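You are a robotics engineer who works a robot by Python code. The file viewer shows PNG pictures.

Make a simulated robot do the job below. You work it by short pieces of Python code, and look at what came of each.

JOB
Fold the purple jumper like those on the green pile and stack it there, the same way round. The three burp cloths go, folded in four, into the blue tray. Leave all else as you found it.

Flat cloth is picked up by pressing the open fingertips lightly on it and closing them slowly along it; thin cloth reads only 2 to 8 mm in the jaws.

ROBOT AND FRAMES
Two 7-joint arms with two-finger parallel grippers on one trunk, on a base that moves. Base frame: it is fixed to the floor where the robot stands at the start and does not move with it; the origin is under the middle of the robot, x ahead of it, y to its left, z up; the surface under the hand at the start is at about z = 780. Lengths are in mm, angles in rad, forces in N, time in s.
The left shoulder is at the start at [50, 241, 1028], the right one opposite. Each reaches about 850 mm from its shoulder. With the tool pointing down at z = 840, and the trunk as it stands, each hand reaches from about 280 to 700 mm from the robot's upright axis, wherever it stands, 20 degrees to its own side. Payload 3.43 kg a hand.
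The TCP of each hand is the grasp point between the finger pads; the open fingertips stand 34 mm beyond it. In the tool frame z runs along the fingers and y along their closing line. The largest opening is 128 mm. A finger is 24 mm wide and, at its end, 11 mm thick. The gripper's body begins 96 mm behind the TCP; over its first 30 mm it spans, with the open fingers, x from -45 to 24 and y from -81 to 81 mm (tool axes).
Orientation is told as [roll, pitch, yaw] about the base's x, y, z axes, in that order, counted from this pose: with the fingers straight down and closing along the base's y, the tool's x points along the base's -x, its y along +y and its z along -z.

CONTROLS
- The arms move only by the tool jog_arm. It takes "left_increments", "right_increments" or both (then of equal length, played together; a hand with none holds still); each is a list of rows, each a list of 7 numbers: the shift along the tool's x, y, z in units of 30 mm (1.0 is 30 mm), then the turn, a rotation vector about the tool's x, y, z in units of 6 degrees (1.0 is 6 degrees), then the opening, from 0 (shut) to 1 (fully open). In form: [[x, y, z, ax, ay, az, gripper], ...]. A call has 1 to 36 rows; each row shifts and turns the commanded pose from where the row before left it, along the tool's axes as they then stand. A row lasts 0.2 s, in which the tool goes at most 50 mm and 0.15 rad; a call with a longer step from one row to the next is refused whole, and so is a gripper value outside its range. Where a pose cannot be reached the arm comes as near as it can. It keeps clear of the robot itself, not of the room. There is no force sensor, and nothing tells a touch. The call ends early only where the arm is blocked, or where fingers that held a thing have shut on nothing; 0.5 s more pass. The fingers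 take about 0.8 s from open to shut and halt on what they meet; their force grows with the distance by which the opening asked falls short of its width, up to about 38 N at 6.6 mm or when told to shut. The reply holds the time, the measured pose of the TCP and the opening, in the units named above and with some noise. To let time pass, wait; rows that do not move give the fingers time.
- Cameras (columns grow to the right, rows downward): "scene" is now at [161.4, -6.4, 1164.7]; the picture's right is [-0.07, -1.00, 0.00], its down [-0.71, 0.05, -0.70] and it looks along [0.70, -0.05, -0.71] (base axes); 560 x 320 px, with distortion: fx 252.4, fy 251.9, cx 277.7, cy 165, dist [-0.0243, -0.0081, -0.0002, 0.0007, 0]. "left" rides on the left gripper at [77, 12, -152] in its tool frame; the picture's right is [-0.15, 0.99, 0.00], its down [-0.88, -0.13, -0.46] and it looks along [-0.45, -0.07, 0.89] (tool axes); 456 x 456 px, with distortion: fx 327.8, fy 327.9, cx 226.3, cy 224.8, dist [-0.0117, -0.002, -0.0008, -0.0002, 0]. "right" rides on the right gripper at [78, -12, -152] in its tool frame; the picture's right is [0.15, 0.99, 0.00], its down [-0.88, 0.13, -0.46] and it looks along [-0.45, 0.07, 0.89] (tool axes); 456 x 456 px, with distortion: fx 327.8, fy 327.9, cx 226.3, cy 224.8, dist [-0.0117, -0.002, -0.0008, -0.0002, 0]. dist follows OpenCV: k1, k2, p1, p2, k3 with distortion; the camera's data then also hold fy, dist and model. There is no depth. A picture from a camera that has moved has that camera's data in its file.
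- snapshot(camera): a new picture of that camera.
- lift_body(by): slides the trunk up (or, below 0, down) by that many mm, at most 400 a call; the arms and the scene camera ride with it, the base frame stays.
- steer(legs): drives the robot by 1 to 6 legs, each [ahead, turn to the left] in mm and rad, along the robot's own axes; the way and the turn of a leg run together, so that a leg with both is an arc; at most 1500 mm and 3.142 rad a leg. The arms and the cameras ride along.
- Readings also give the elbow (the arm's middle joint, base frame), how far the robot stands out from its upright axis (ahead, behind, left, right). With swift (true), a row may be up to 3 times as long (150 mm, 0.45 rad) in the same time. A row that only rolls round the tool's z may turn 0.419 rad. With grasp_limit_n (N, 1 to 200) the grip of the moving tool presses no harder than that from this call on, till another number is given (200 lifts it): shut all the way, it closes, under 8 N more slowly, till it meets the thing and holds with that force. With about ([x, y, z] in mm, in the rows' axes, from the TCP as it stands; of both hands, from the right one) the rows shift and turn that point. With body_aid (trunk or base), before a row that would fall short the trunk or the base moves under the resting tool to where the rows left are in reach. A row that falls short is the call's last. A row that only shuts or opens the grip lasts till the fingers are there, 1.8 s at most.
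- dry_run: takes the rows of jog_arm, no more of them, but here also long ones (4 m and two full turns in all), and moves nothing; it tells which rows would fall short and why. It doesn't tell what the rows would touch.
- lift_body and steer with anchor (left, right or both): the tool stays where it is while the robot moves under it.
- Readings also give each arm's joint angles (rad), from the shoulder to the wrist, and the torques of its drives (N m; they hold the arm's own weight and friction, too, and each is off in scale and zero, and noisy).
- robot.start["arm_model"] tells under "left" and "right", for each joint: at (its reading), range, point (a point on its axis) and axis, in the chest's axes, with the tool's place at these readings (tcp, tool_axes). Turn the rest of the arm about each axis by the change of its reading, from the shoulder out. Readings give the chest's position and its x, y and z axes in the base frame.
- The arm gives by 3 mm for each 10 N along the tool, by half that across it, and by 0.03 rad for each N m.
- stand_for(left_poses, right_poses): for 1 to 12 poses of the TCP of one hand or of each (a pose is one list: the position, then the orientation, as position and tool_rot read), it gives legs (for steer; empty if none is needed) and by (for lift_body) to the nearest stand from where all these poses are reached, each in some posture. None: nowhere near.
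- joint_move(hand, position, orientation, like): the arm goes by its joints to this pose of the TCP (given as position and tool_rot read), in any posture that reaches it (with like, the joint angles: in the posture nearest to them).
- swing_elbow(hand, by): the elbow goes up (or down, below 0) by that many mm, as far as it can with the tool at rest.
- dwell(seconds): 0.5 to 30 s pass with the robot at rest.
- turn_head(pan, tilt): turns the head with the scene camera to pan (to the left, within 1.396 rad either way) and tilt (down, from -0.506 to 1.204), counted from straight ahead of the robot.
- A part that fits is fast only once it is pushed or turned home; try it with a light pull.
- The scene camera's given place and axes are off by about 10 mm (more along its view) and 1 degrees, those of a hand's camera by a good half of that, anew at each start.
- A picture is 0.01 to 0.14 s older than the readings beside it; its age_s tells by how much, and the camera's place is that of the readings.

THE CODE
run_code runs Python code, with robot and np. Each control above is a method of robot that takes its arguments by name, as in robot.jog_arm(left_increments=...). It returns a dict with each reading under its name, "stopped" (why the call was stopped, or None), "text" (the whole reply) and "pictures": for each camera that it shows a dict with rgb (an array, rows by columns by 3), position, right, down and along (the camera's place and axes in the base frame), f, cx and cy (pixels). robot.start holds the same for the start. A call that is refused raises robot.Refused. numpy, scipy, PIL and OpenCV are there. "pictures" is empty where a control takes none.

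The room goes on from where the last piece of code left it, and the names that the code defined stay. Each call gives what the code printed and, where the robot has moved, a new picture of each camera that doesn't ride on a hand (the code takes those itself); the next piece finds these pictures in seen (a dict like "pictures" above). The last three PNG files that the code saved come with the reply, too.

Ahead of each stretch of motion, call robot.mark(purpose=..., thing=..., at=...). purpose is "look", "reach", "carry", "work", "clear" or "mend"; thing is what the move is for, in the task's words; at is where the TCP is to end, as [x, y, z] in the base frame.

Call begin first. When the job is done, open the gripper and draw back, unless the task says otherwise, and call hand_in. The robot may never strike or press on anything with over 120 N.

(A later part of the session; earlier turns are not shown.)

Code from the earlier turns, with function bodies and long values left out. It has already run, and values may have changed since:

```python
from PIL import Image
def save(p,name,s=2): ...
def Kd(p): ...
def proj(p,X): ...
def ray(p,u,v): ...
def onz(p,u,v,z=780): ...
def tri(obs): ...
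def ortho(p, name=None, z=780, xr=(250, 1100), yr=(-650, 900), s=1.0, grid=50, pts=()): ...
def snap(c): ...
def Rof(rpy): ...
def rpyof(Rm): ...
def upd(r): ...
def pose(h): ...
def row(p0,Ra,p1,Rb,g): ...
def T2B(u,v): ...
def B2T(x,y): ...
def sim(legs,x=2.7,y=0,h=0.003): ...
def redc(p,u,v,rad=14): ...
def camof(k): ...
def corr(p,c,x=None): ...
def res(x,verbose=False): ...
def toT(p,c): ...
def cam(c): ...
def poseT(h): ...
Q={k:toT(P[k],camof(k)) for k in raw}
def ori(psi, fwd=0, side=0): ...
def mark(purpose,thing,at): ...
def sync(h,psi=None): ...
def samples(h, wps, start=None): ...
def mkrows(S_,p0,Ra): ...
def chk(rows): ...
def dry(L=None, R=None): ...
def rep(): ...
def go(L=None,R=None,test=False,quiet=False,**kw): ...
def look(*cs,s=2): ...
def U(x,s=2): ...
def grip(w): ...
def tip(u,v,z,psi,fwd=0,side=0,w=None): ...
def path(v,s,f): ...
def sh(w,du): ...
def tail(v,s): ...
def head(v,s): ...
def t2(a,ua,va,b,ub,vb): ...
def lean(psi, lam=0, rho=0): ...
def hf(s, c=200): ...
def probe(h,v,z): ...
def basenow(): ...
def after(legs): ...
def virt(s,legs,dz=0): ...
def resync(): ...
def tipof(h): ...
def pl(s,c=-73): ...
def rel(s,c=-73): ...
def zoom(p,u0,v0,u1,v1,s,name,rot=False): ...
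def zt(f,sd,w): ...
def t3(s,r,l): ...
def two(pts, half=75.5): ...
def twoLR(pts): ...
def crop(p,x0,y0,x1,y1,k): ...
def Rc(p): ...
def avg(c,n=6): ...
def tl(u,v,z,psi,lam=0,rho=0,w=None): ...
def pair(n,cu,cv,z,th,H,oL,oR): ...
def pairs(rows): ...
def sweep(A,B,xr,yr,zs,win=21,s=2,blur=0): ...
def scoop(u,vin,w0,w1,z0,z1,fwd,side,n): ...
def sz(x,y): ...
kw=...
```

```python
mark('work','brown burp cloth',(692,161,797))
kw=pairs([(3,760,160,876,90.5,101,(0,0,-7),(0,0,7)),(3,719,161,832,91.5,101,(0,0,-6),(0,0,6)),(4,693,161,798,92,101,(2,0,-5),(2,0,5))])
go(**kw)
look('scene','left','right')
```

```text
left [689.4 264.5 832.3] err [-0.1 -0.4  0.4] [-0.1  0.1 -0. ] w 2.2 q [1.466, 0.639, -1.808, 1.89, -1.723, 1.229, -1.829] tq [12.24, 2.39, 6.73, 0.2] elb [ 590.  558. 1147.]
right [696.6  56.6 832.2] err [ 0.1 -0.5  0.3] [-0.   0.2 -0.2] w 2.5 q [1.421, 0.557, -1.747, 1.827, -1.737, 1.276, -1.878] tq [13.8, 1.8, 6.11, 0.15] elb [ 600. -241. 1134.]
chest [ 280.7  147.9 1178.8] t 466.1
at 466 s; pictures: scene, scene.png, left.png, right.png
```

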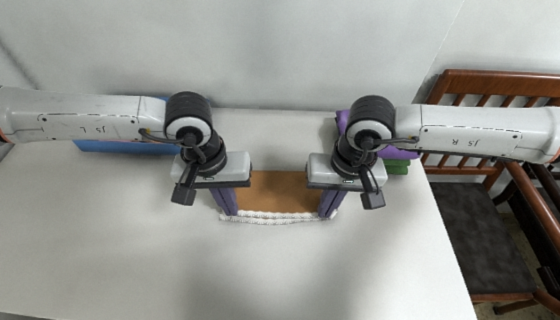

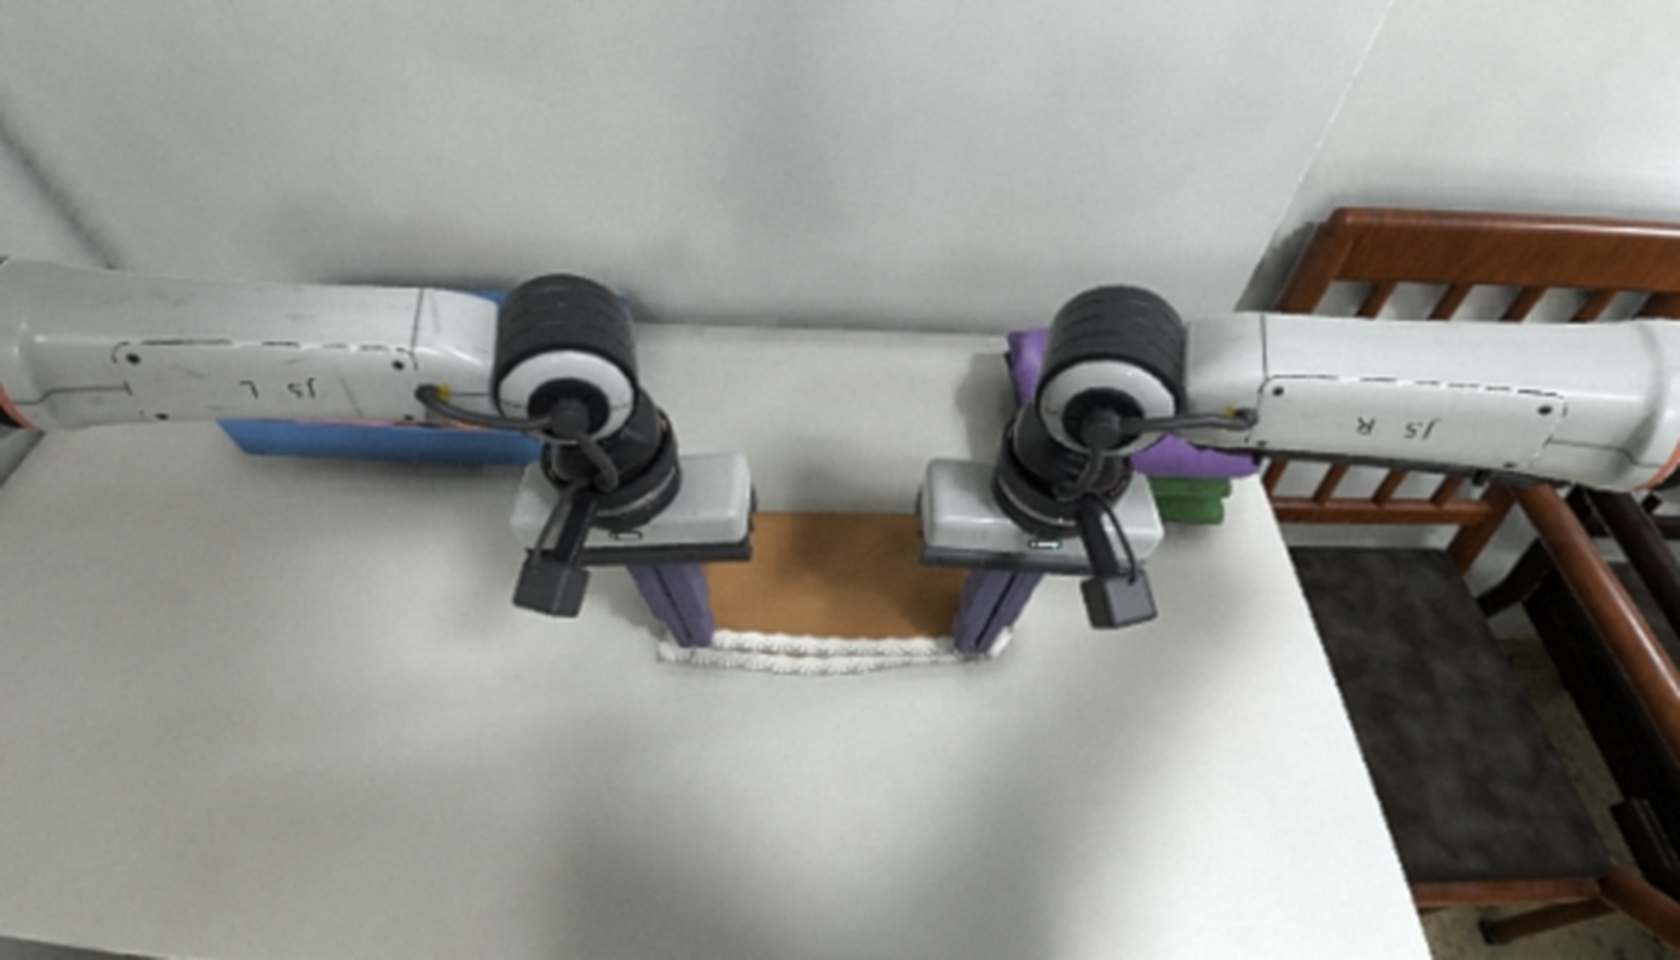

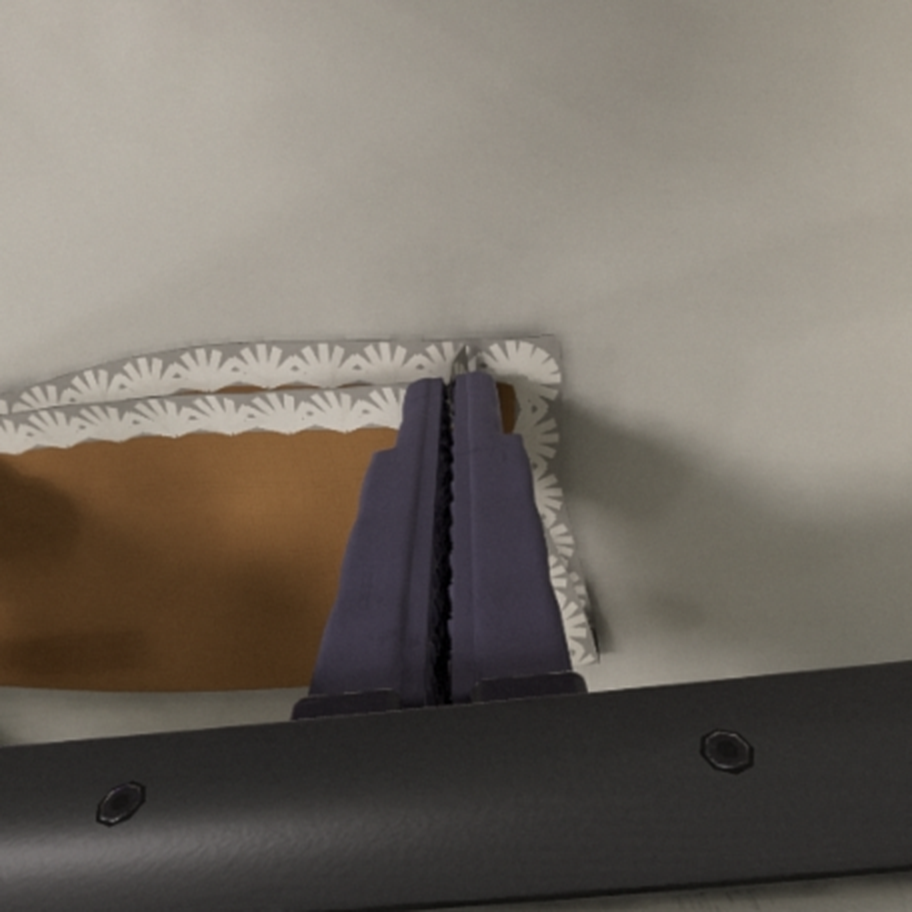

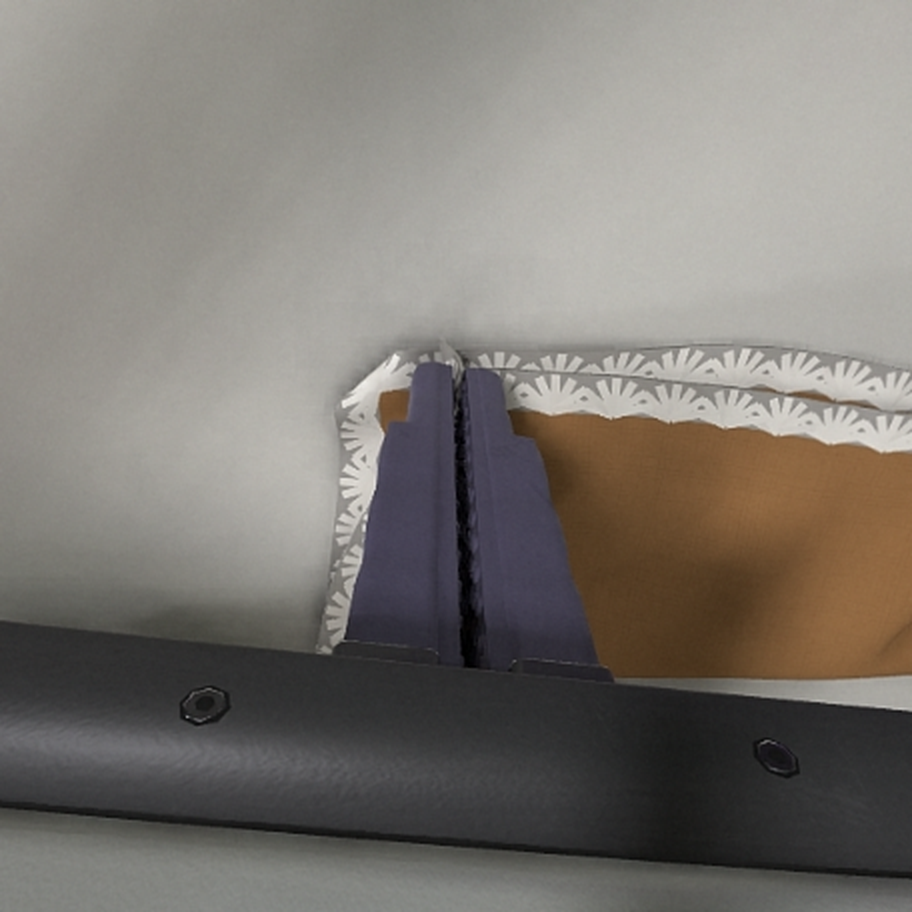

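```python
mark('clear','brown burp cloth',(690,300,845))
L=[(2,tip(684,262,791,2,0,-3)),(3,tip(684,271,789.5,2,0,-2,18)),(3,tip(684,300,789.5,1,2,0,20)),(2,tip(686,308,812,0,8,0,26)),(3,tip(692,302,850,0,24,0,34))]
R=[(2,tip(692,60,791,2,0,3)),(3,tip(692,51,789.5,2,0,2,18)),(3,tip(692,22,789.5,1,2,0,20)),(2,tip(697,18,815,0,4,0,26)),(3,tip(745,60,866,0,10,1,34))]
go(L=L,R=R)
look('scene','right','left')
```

```text
left [678.6 301.3 881.2] err [ 0.4 -0.7  0.1] [0.2 0.1 0.1] w 34.8 q [1.548, 0.775, -1.876, 2.323, -2.232, 1.375, -1.471] tq [10.43, 0.92, 5.81, -0.09] elb [ 565.  592. 1167.]
right [739.8  59.4 900.4] err [ 0.7 -0.   0.9] [-0.1  0.  -0.1] w 34.5 q [1.555, 0.515, -1.698, 1.847, -1.791, 1.391, -1.777] tq [13.85, 2.6, 6.23, -0.41] elb [ 610. -229. 1172.]
chest [ 280.7  148.1 1178.8] t 469.5
at 470 s; pictures: scene, scene.png, right.png, left.png
```

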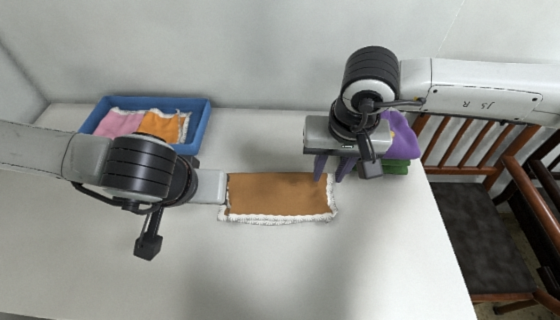

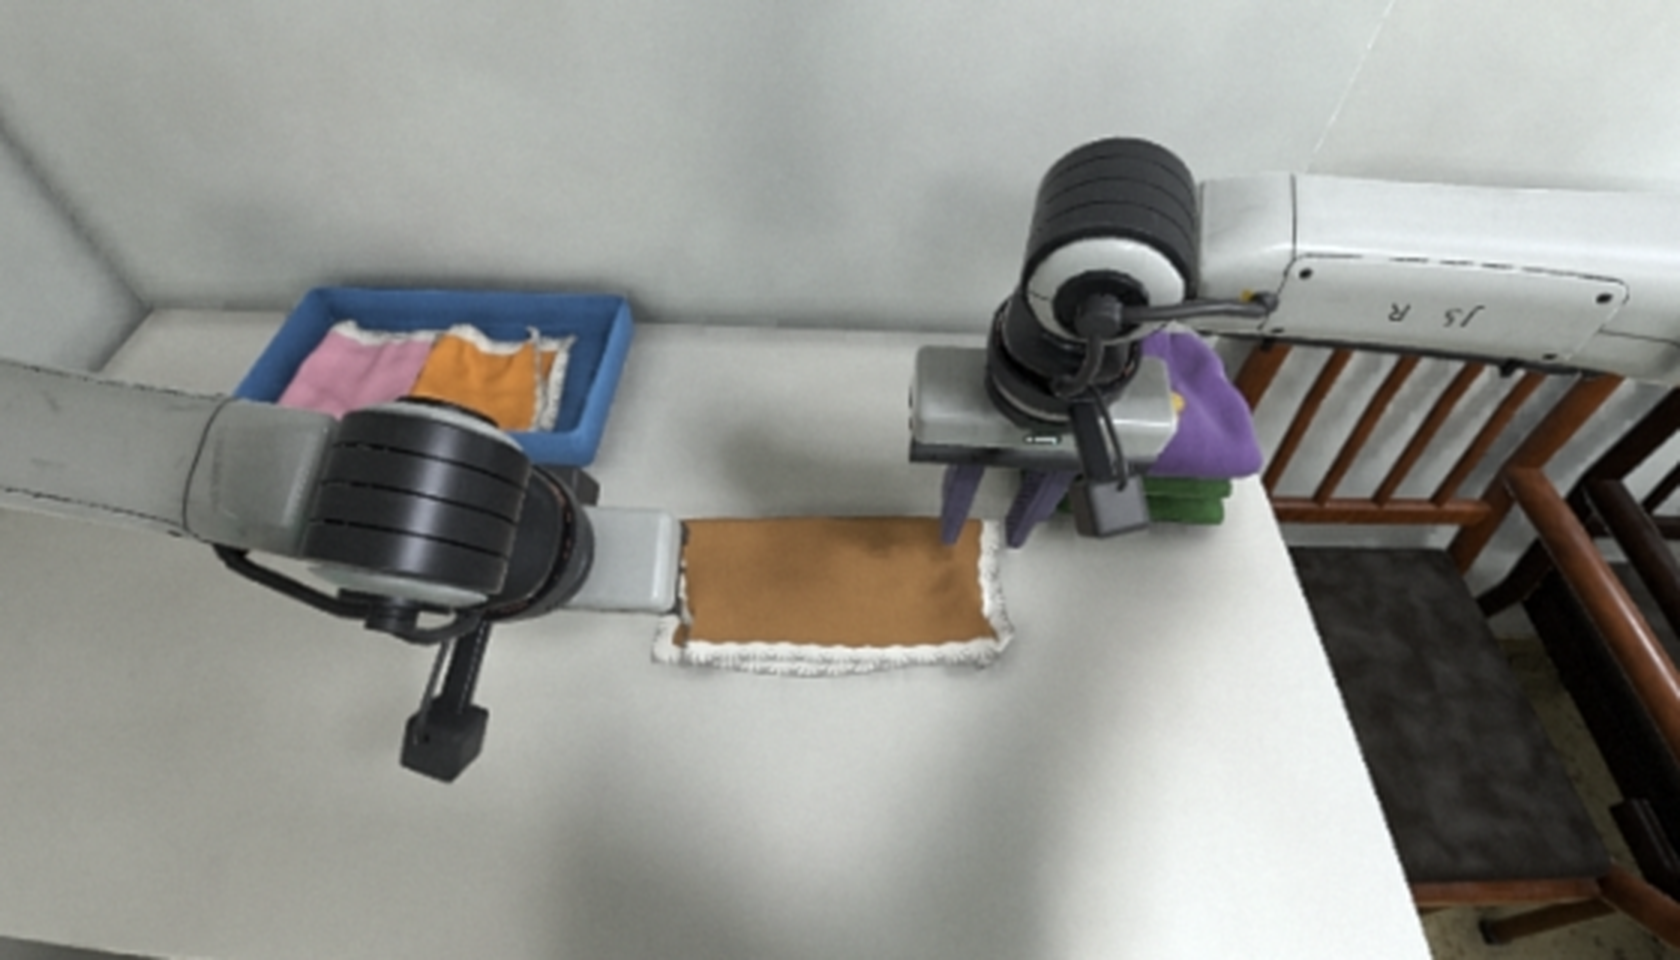

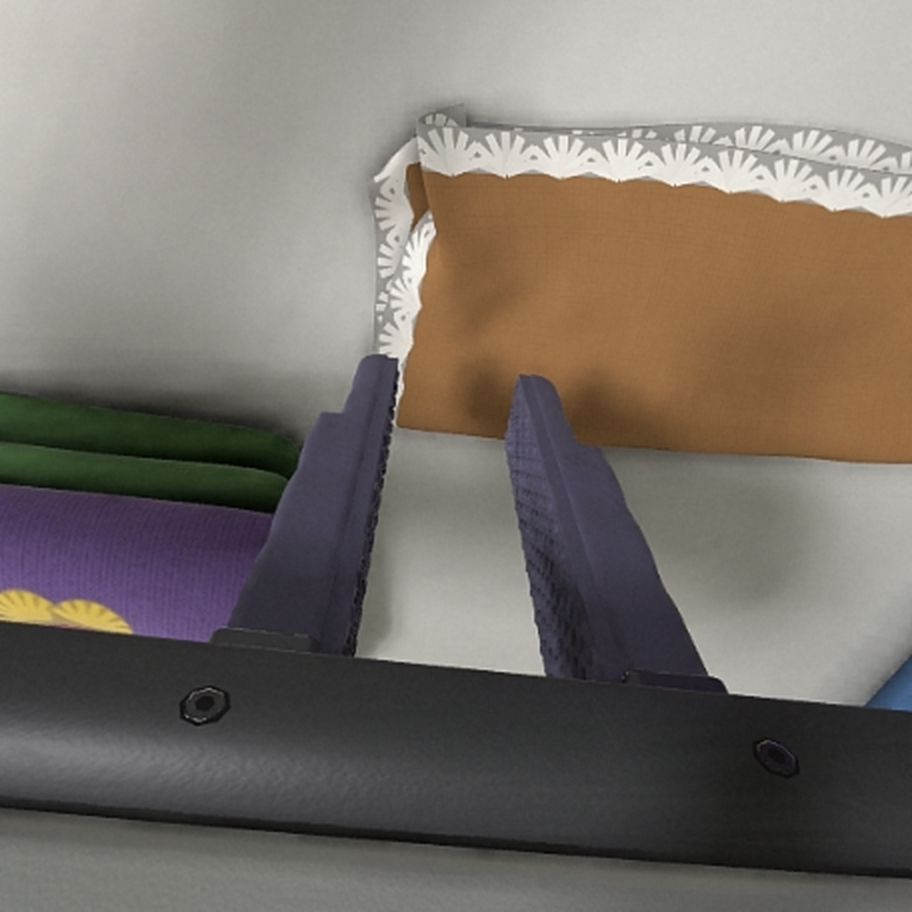

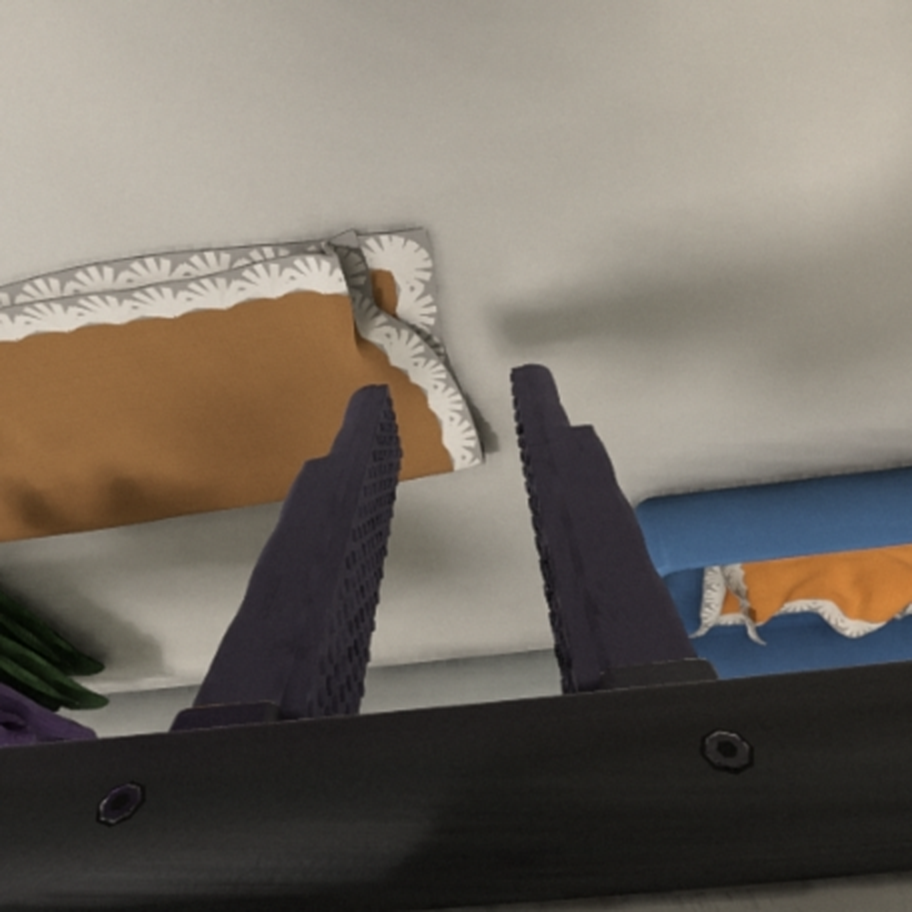

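```python
avg('left',6); avg('right',6); avg('scene',6)
a=Image.fromarray(Q['l']['rgb'][100:245,130:260]).resize((780,870),Image.LANCZOS).rotate(180)
b=Image.fromarray(Q['r']['rgb'][40:185,170:300]).resize((780,870),Image.LANCZOS).rotate(180)
Image.fromarray(np.hstack([a,b])).save('z1.png')
a=ortho(Q['l'],None,z=786,xr=(650,830),yr=(220,340),s=5,grid=10)
b=ortho(Q['r'],None,z=786,xr=(650,830),yr=(0,120),s=5,grid=10)
Image.fromarray(np.hstack([a,b])).save('o1.png')
zoom(Q['s'],205,165,350,235,10,'zs.png')
```

```text
at 470 s; pictures: z1.png, o1.png, zs.png
```

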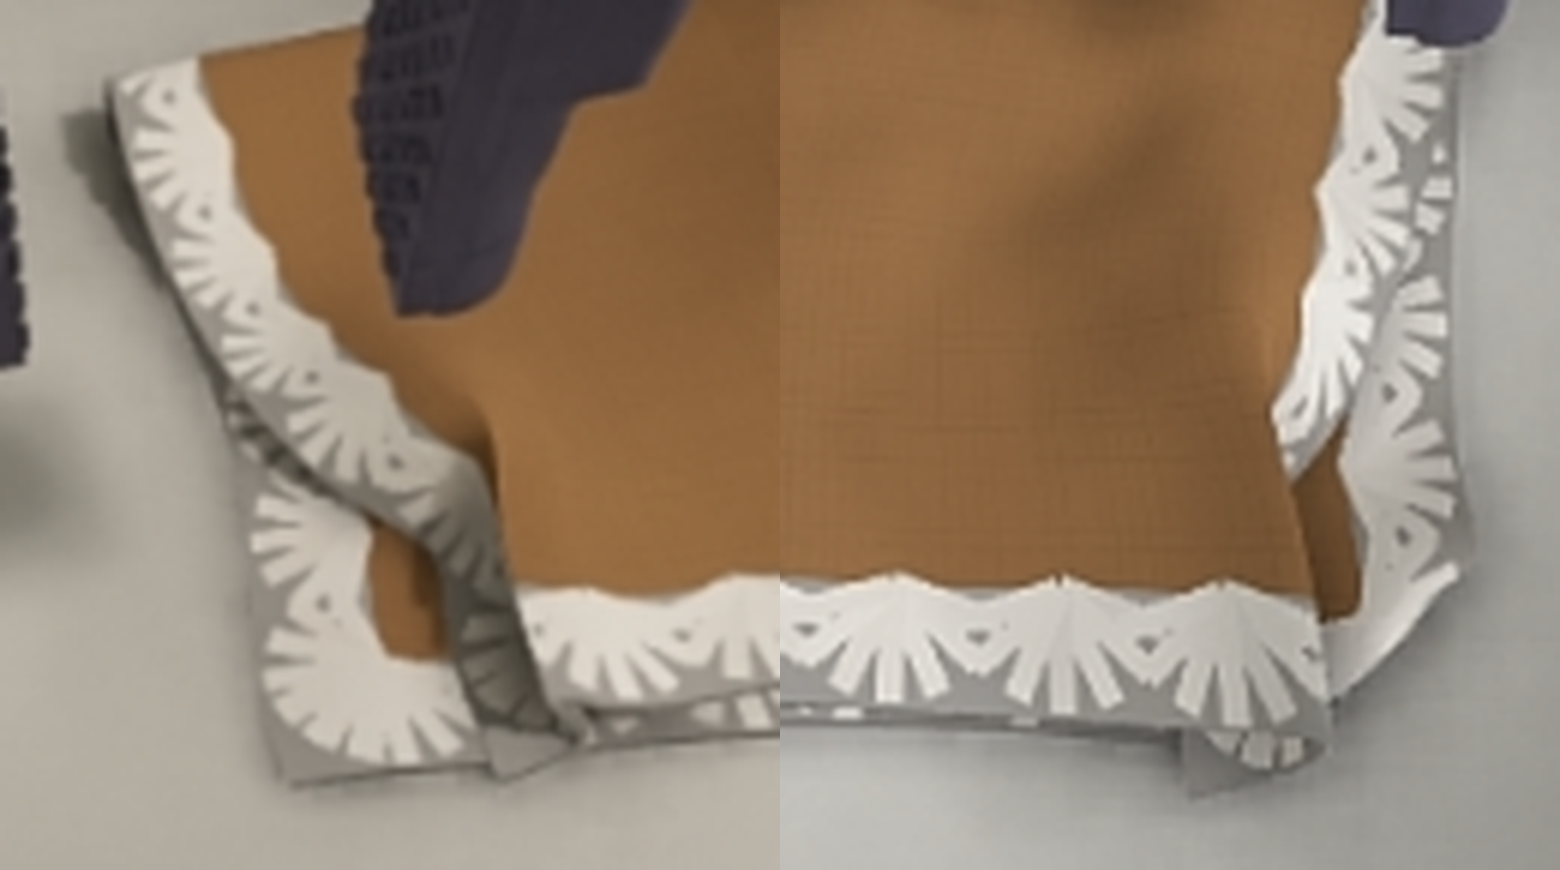

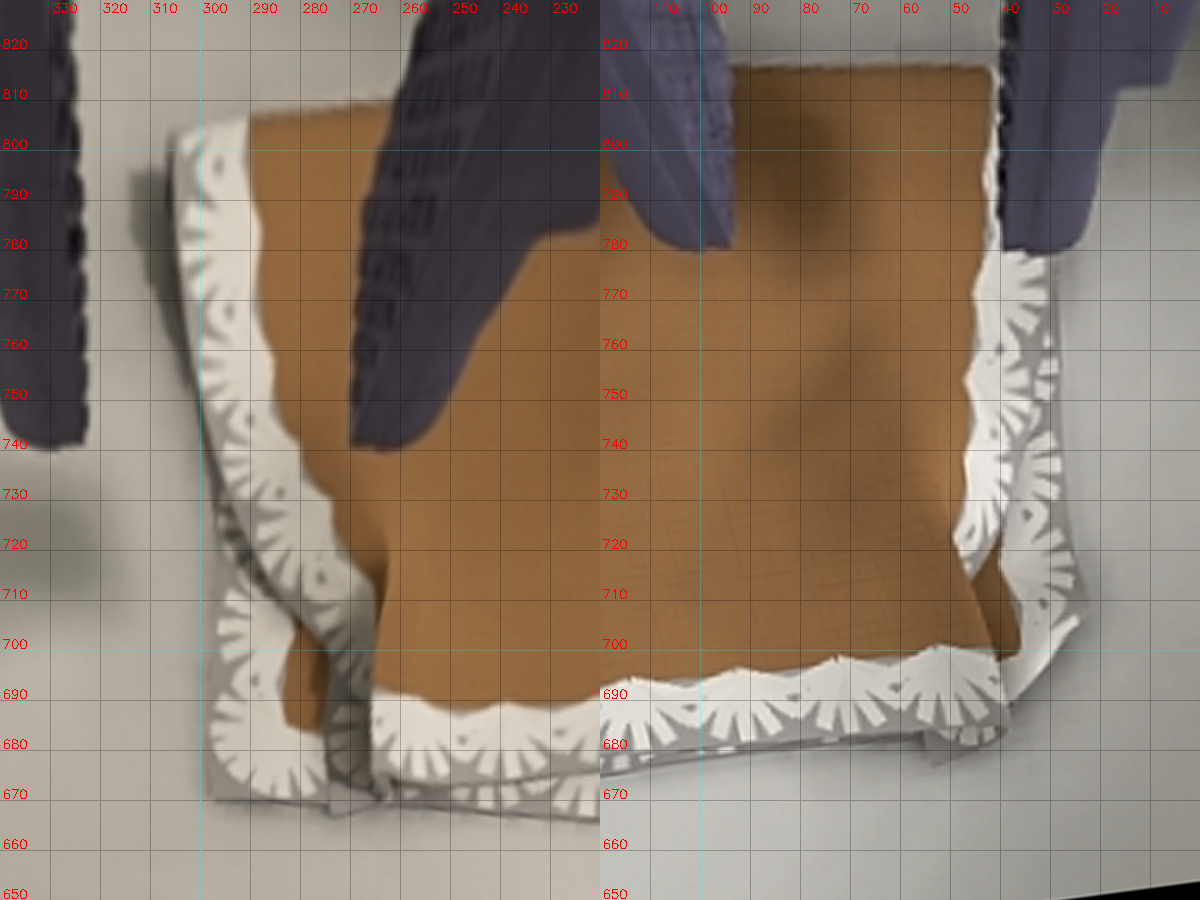

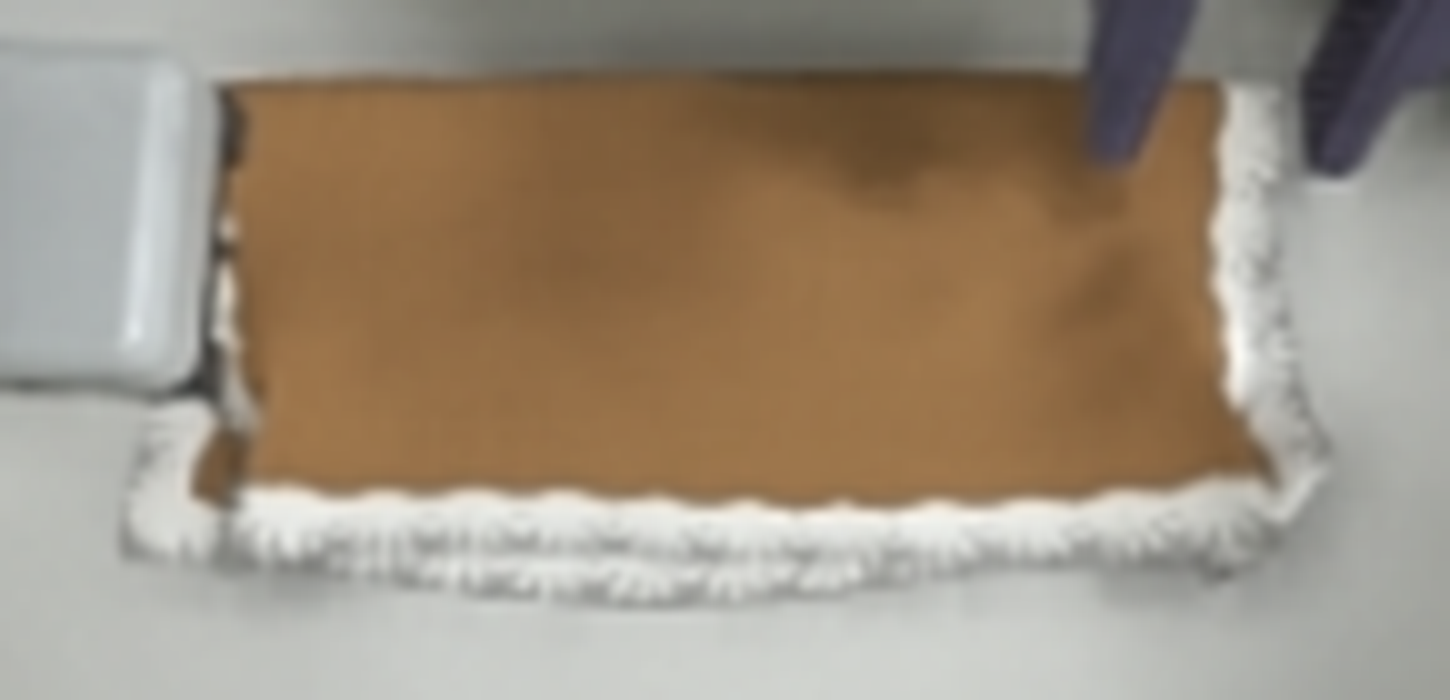

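```python
for fr,sr,vr_ in ((14,0,291),(16,0,291),(14,2,291),(16,2,291),(14,3,292)):
    print(fr,sr,vr_,end=' ')
    dry(L=[tip(700,282,815,0,38,0,42),tip(700,281,zt(38,0,0)-1.8,0,38,0,42),tip(700,272,zt(38,0,0)-1.8,0,38,0,0)],
        R=[tip(793,200,850,0,fr,sr,36),tip(793,vr_,815,0,fr,sr,36),tip(793,vr_,zt(fr,sr,36)-1.5,0,fr,sr,36),tip(793,vr_-8,zt(fr,sr,0)-1.5,0,fr,sr,0)])
```

```text
14 0 291 Traceback (most recent call last):
  File "code205", line 3, in <module>
    dry(L=[tip(700,282,815,0,38,0,42),tip(700,281,zt(38,0,0)-1.8,0,38,0,42),tip(700,272,zt(38,0,0)-1.8,0,38,0,0)],
    ~~~^^^^^^^^^^^^^^^^^^^^^^^^^^^^^^^^^^^^^^^^^^^^^^^^^^^^^^^^^^^^^^^^^^^^^^^^^^^^^^^^^^^^^^^^^^^^^^^^^^^^^^^^^^^
        R=[tip(793,200,850,0,fr,sr,36),tip(793,vr_,815,0,fr,sr,36),tip(793,vr_,zt(fr,sr,36)-1.5,0,fr,sr,36),tip(793,vr_-8,zt(fr,sr,0)-1.5,0,fr,sr,0)])
        ^^^^^^^^^^^^^^^^^^^^^^^^^^^^^^^^^^^^^^^^^^^^^^^^^^^^^^^^^^^^^^^^^^^^^^^^^^^^^^^^^^^^^^^^^^^^^^^^^^^^^^^^^^^^^^^^^^^^^^^^^^^^^^^^^^^^^^^^^^^^^^
  File "code12", line 36, in dry
    print(robot.dry_run(**kw)['text'])
          ~~~~~~~~~~~~~^^^^^^
Refused: give rows for one hand, or as many for the one as for the other
at 470 s; pictures: none, as the robot has not moved
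```

```python
for fr,sr,vr_ in ((14,0,291),(16,0,291),(14,2,291),(16,2,291),(14,3,292)):
    print(fr,sr,vr_,end=' ')
    dry(L=[tip(697,290,835,0,36,0,42),tip(700,282,815,0,38,0,42),tip(700,281,zt(38,0,0)-1.8,0,38,0,42),tip(700,272,zt(38,0,0)-1.8,0,38,0,0)],
        R=[tip(793,200,850,0,fr,sr,36),tip(793,vr_,815,0,fr,sr,36),tip(793,vr_,zt(fr,sr,36)-1.5,0,fr,sr,36),tip(793,vr_-8,zt(fr,sr,0)-1.5,0,fr,sr,0)])
```

```text
14 0 291 right hand would fall short: row 3 (row 3: the arm would meet the robot's body; short by 20.0 mm and 0.0 rad; another posture of the arm reaches the last pose; with body_aid the robot looks for a place from which the rows are in reach)
16 0 291 every row is in reach
14 2 291 every row is in reach
16 2 291 every row is in reach
14 3 292 every row is in reach
at 470 s; pictures: scene
```

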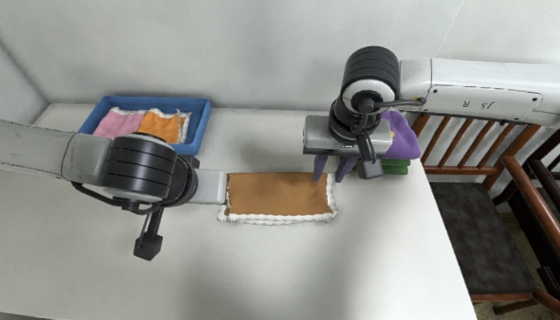

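```python
mark('reach','brown burp cloth',(700,281,788))
L=[(4,tip(697,290,835,0,36,0,42)),(3,tip(700,282,815,0,38,0,42)),(2,tip(700,281,806,0,38,0,42))]
R=[(4,tip(785,185,856,0,14,1.5,36)),(3,tip(793,277,833,0,15,1.5,36)),(2,tip(793,291,812,0,15,1.5,36))]
go(L=L,R=R)
look('right','left')
ortho(Q['r'],'o1.png',z=787,xr=(680,830),yr=(220,340),s=6,grid=10)
```

```text
left [678.8 280.6 833. ] err [-0.3 -0.4  0.2] [0.1 0.  0.3] w 42.8 q [1.37, 0.639, -2.044, 2.323, -2.758, 1.48, -1.201] tq [9.72, 1.46, 5.59, 1.24] elb [ 583.  559. 1117.]
right [784.2 290.6 845.9] err [0.  0.5 1.1] [0.1 0.1 0.1] w 34.5 q [1.431, -0.271, -1.756, 0.998, -1.857, 1.283, -1.798] tq [15.2, 1.34, 4.76, -0.56] elb [ 620.    8. 1133.]
chest [ 280.6  148.  1177.3] t 471.8
at 472 s; pictures: scene, right.png, left.png, o1.png
```

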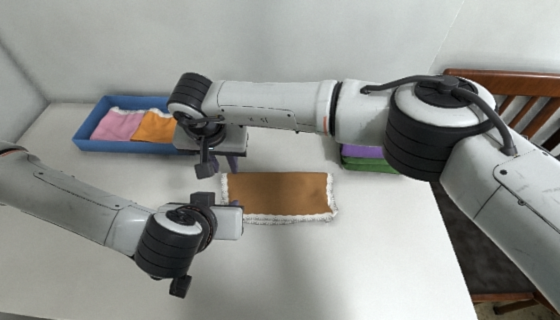

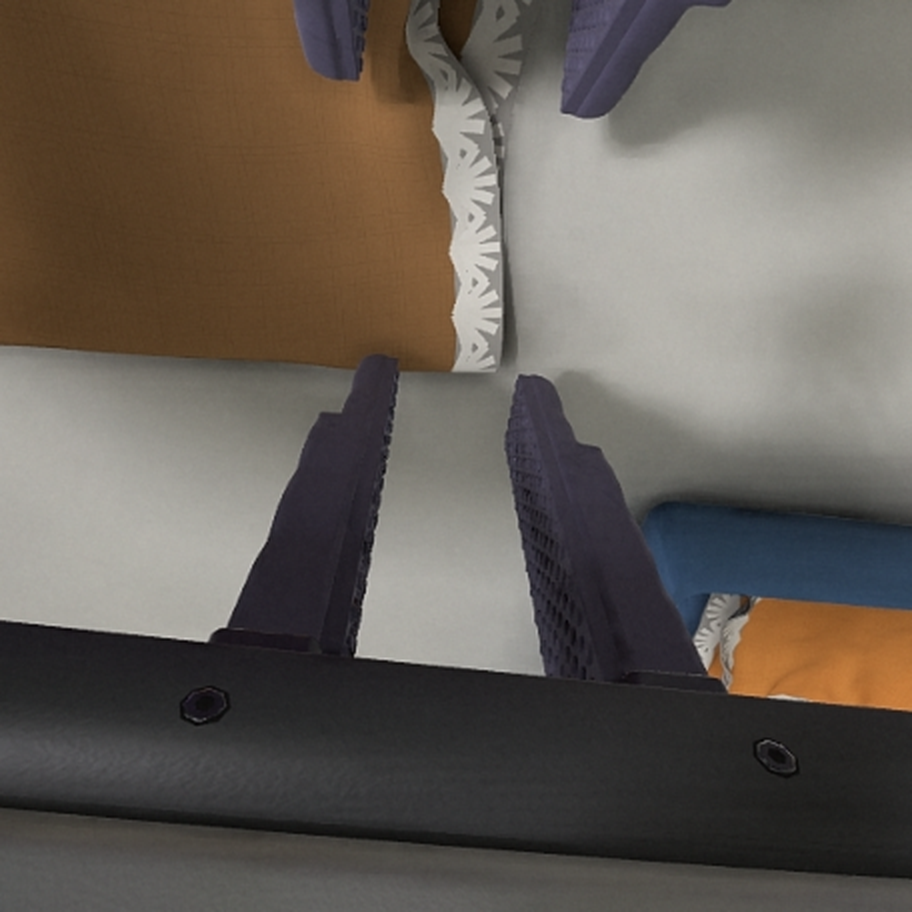

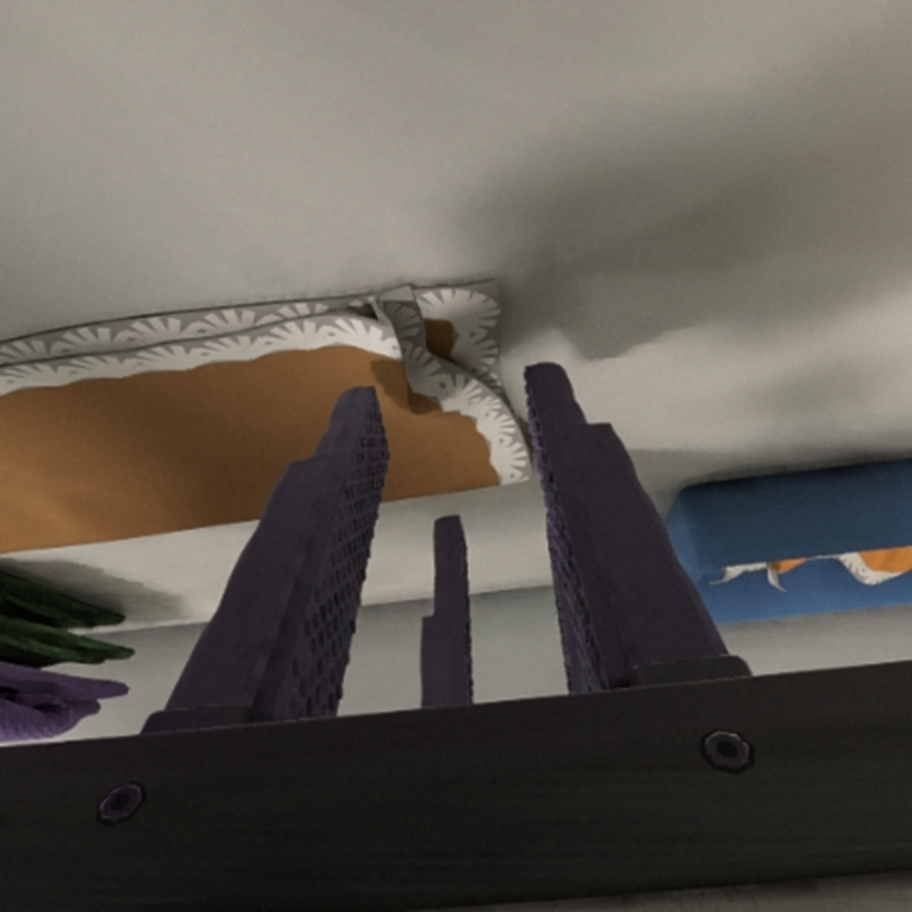

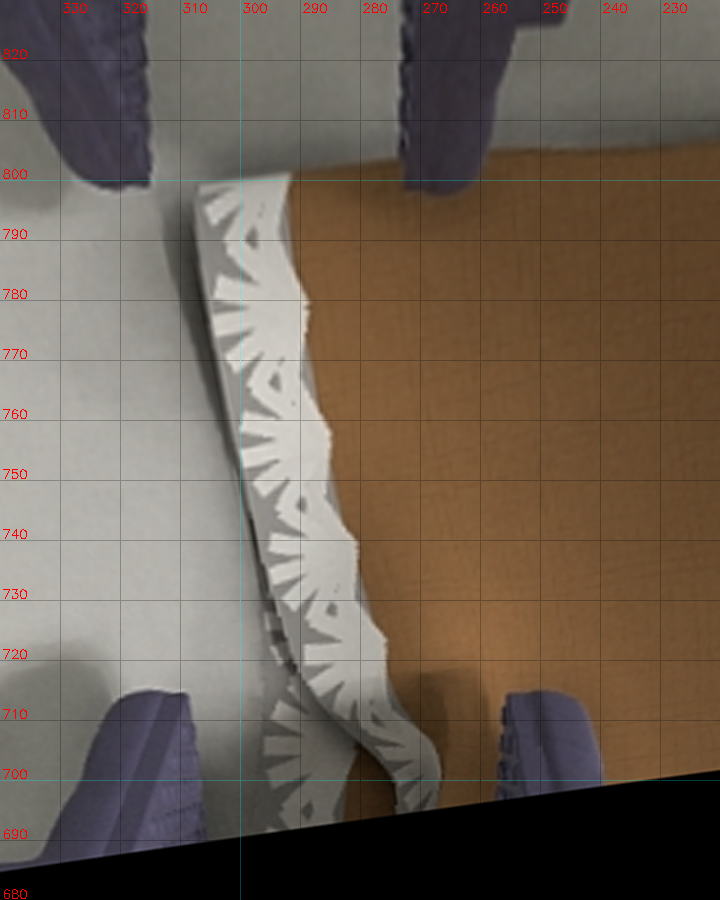

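```python
zl=zt(38,0,0)-1.8; zr0=zt(15,1.5,36)-1.5; zr1=zt(15,1.5,4)-1.5
L=[(3,tip(698,281,zl,0,38,0,42)),(1,tip(698,281,zl,0,38,0,42)),(6,tip(698,271,zl,0,38,0,0))]
R=[(3,tip(790,292,zr0,0,15,1.5,36)),(1,tip(790,292,zr0,0,15,1.5,36)),(6,tip(790,282,zr1,0,15,1.5,0))]
go(L=L,R=R)
look('right','left')
```

```text
left [676.7 271.3 816.1] err [-0.3  0.3  1.5] [ 0.1 -0.4  0.2] w 4.0 q [1.325, 0.593, -2.058, 2.278, -2.801, 1.489, -1.175] tq [8.69, 1.01, 4.9, 1.74] elb [ 588.  547. 1103.]
right [781.2 281.5 818.7] err [0.  0.4 1.8] [ 0.  -0.1  0.1] w 5.0 q [1.389, -0.246, -1.794, 1.019, -1.888, 1.237, -1.775] tq [14.04, 1.87, 4.5, -1.38] elb [6.21e+02 1.00e+00 1.12e+03]
chest [ 280.3  148.  1177.3] t 474.4
at 475 s; pictures: scene, right.png, left.png
```

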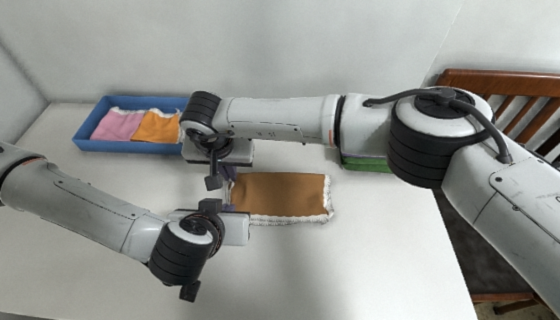

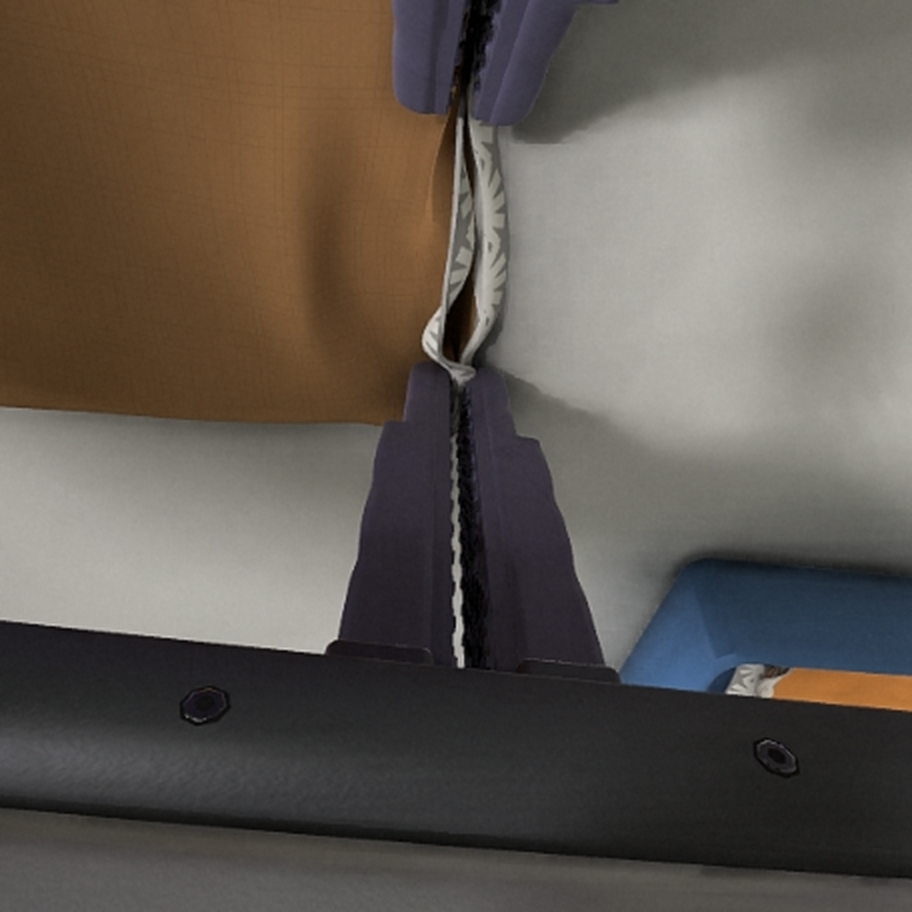

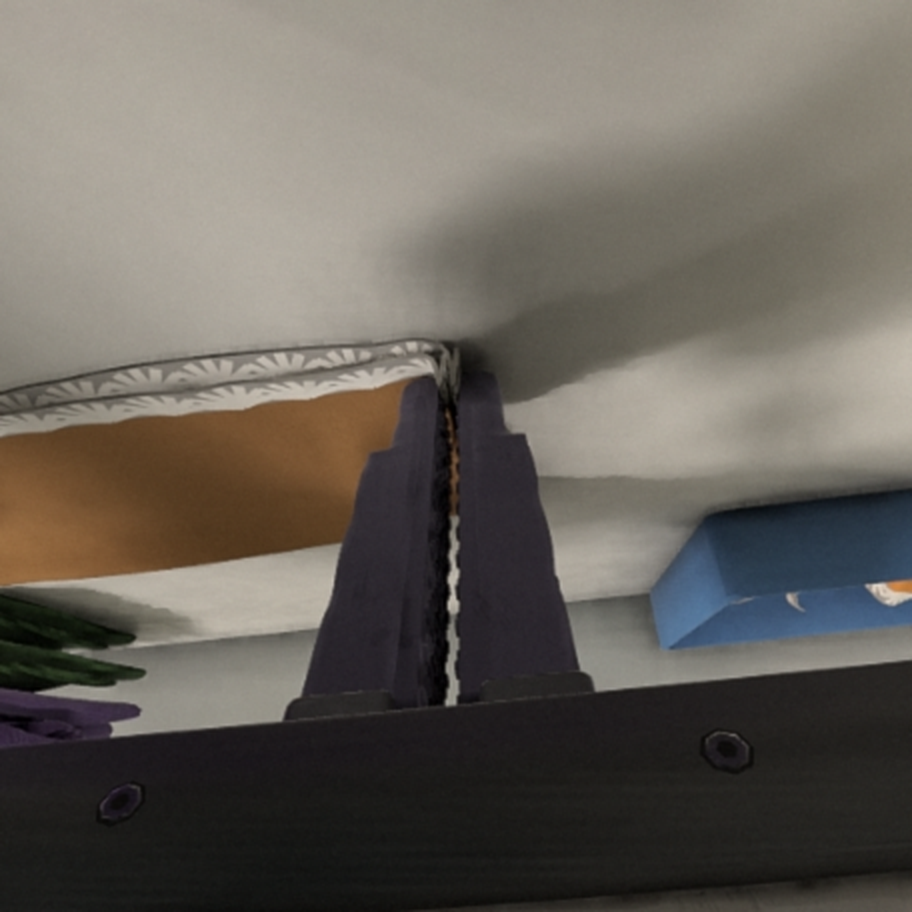

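```python
mark('work','brown burp cloth',(760,80,805))
L=[(2,tip(698,267,817,0,38,1)),(2,tip(700,245,860,0,37,3)),(2,tip(703,202,887,0,37,6)),(3,tip(706,152,888,0,36,9))]
R=[(2,tip(790,278,816,0,15,2)),(2,tip(792,253,863,0,14,4)),(2,tip(795,208,892,0,13,8)),(3,tip(797,155,894,0,13,11))]
go(L=L,R=R)
look('scene','right','left')
```

```text
left [685.5 146.9 915.7] err [-0.5 -0.8  0.5] [ 0.2 -0.1  0.1] w 4.0 q [1.536, 0.086, -1.794, 2.033, -2.232, 1.765, -1.229] tq [11.68, 1.51, 6.62, 0.06] elb [ 641.  396. 1162.]
right [789.1 148.7 927.3] err [-0.2  0.   0.8] [ 0.1 -0.3 -0. ] w 4.0 q [1.538, 0.337, -1.606, 1.614, -1.777, 1.278, -1.812] tq [16.06, 1.84, 6.66, -1.05] elb [ 629. -177. 1167.]
chest [ 280.7  148.  1177.3] t 477.0
at 477 s; pictures: scene, scene.png, right.png, left.png
```

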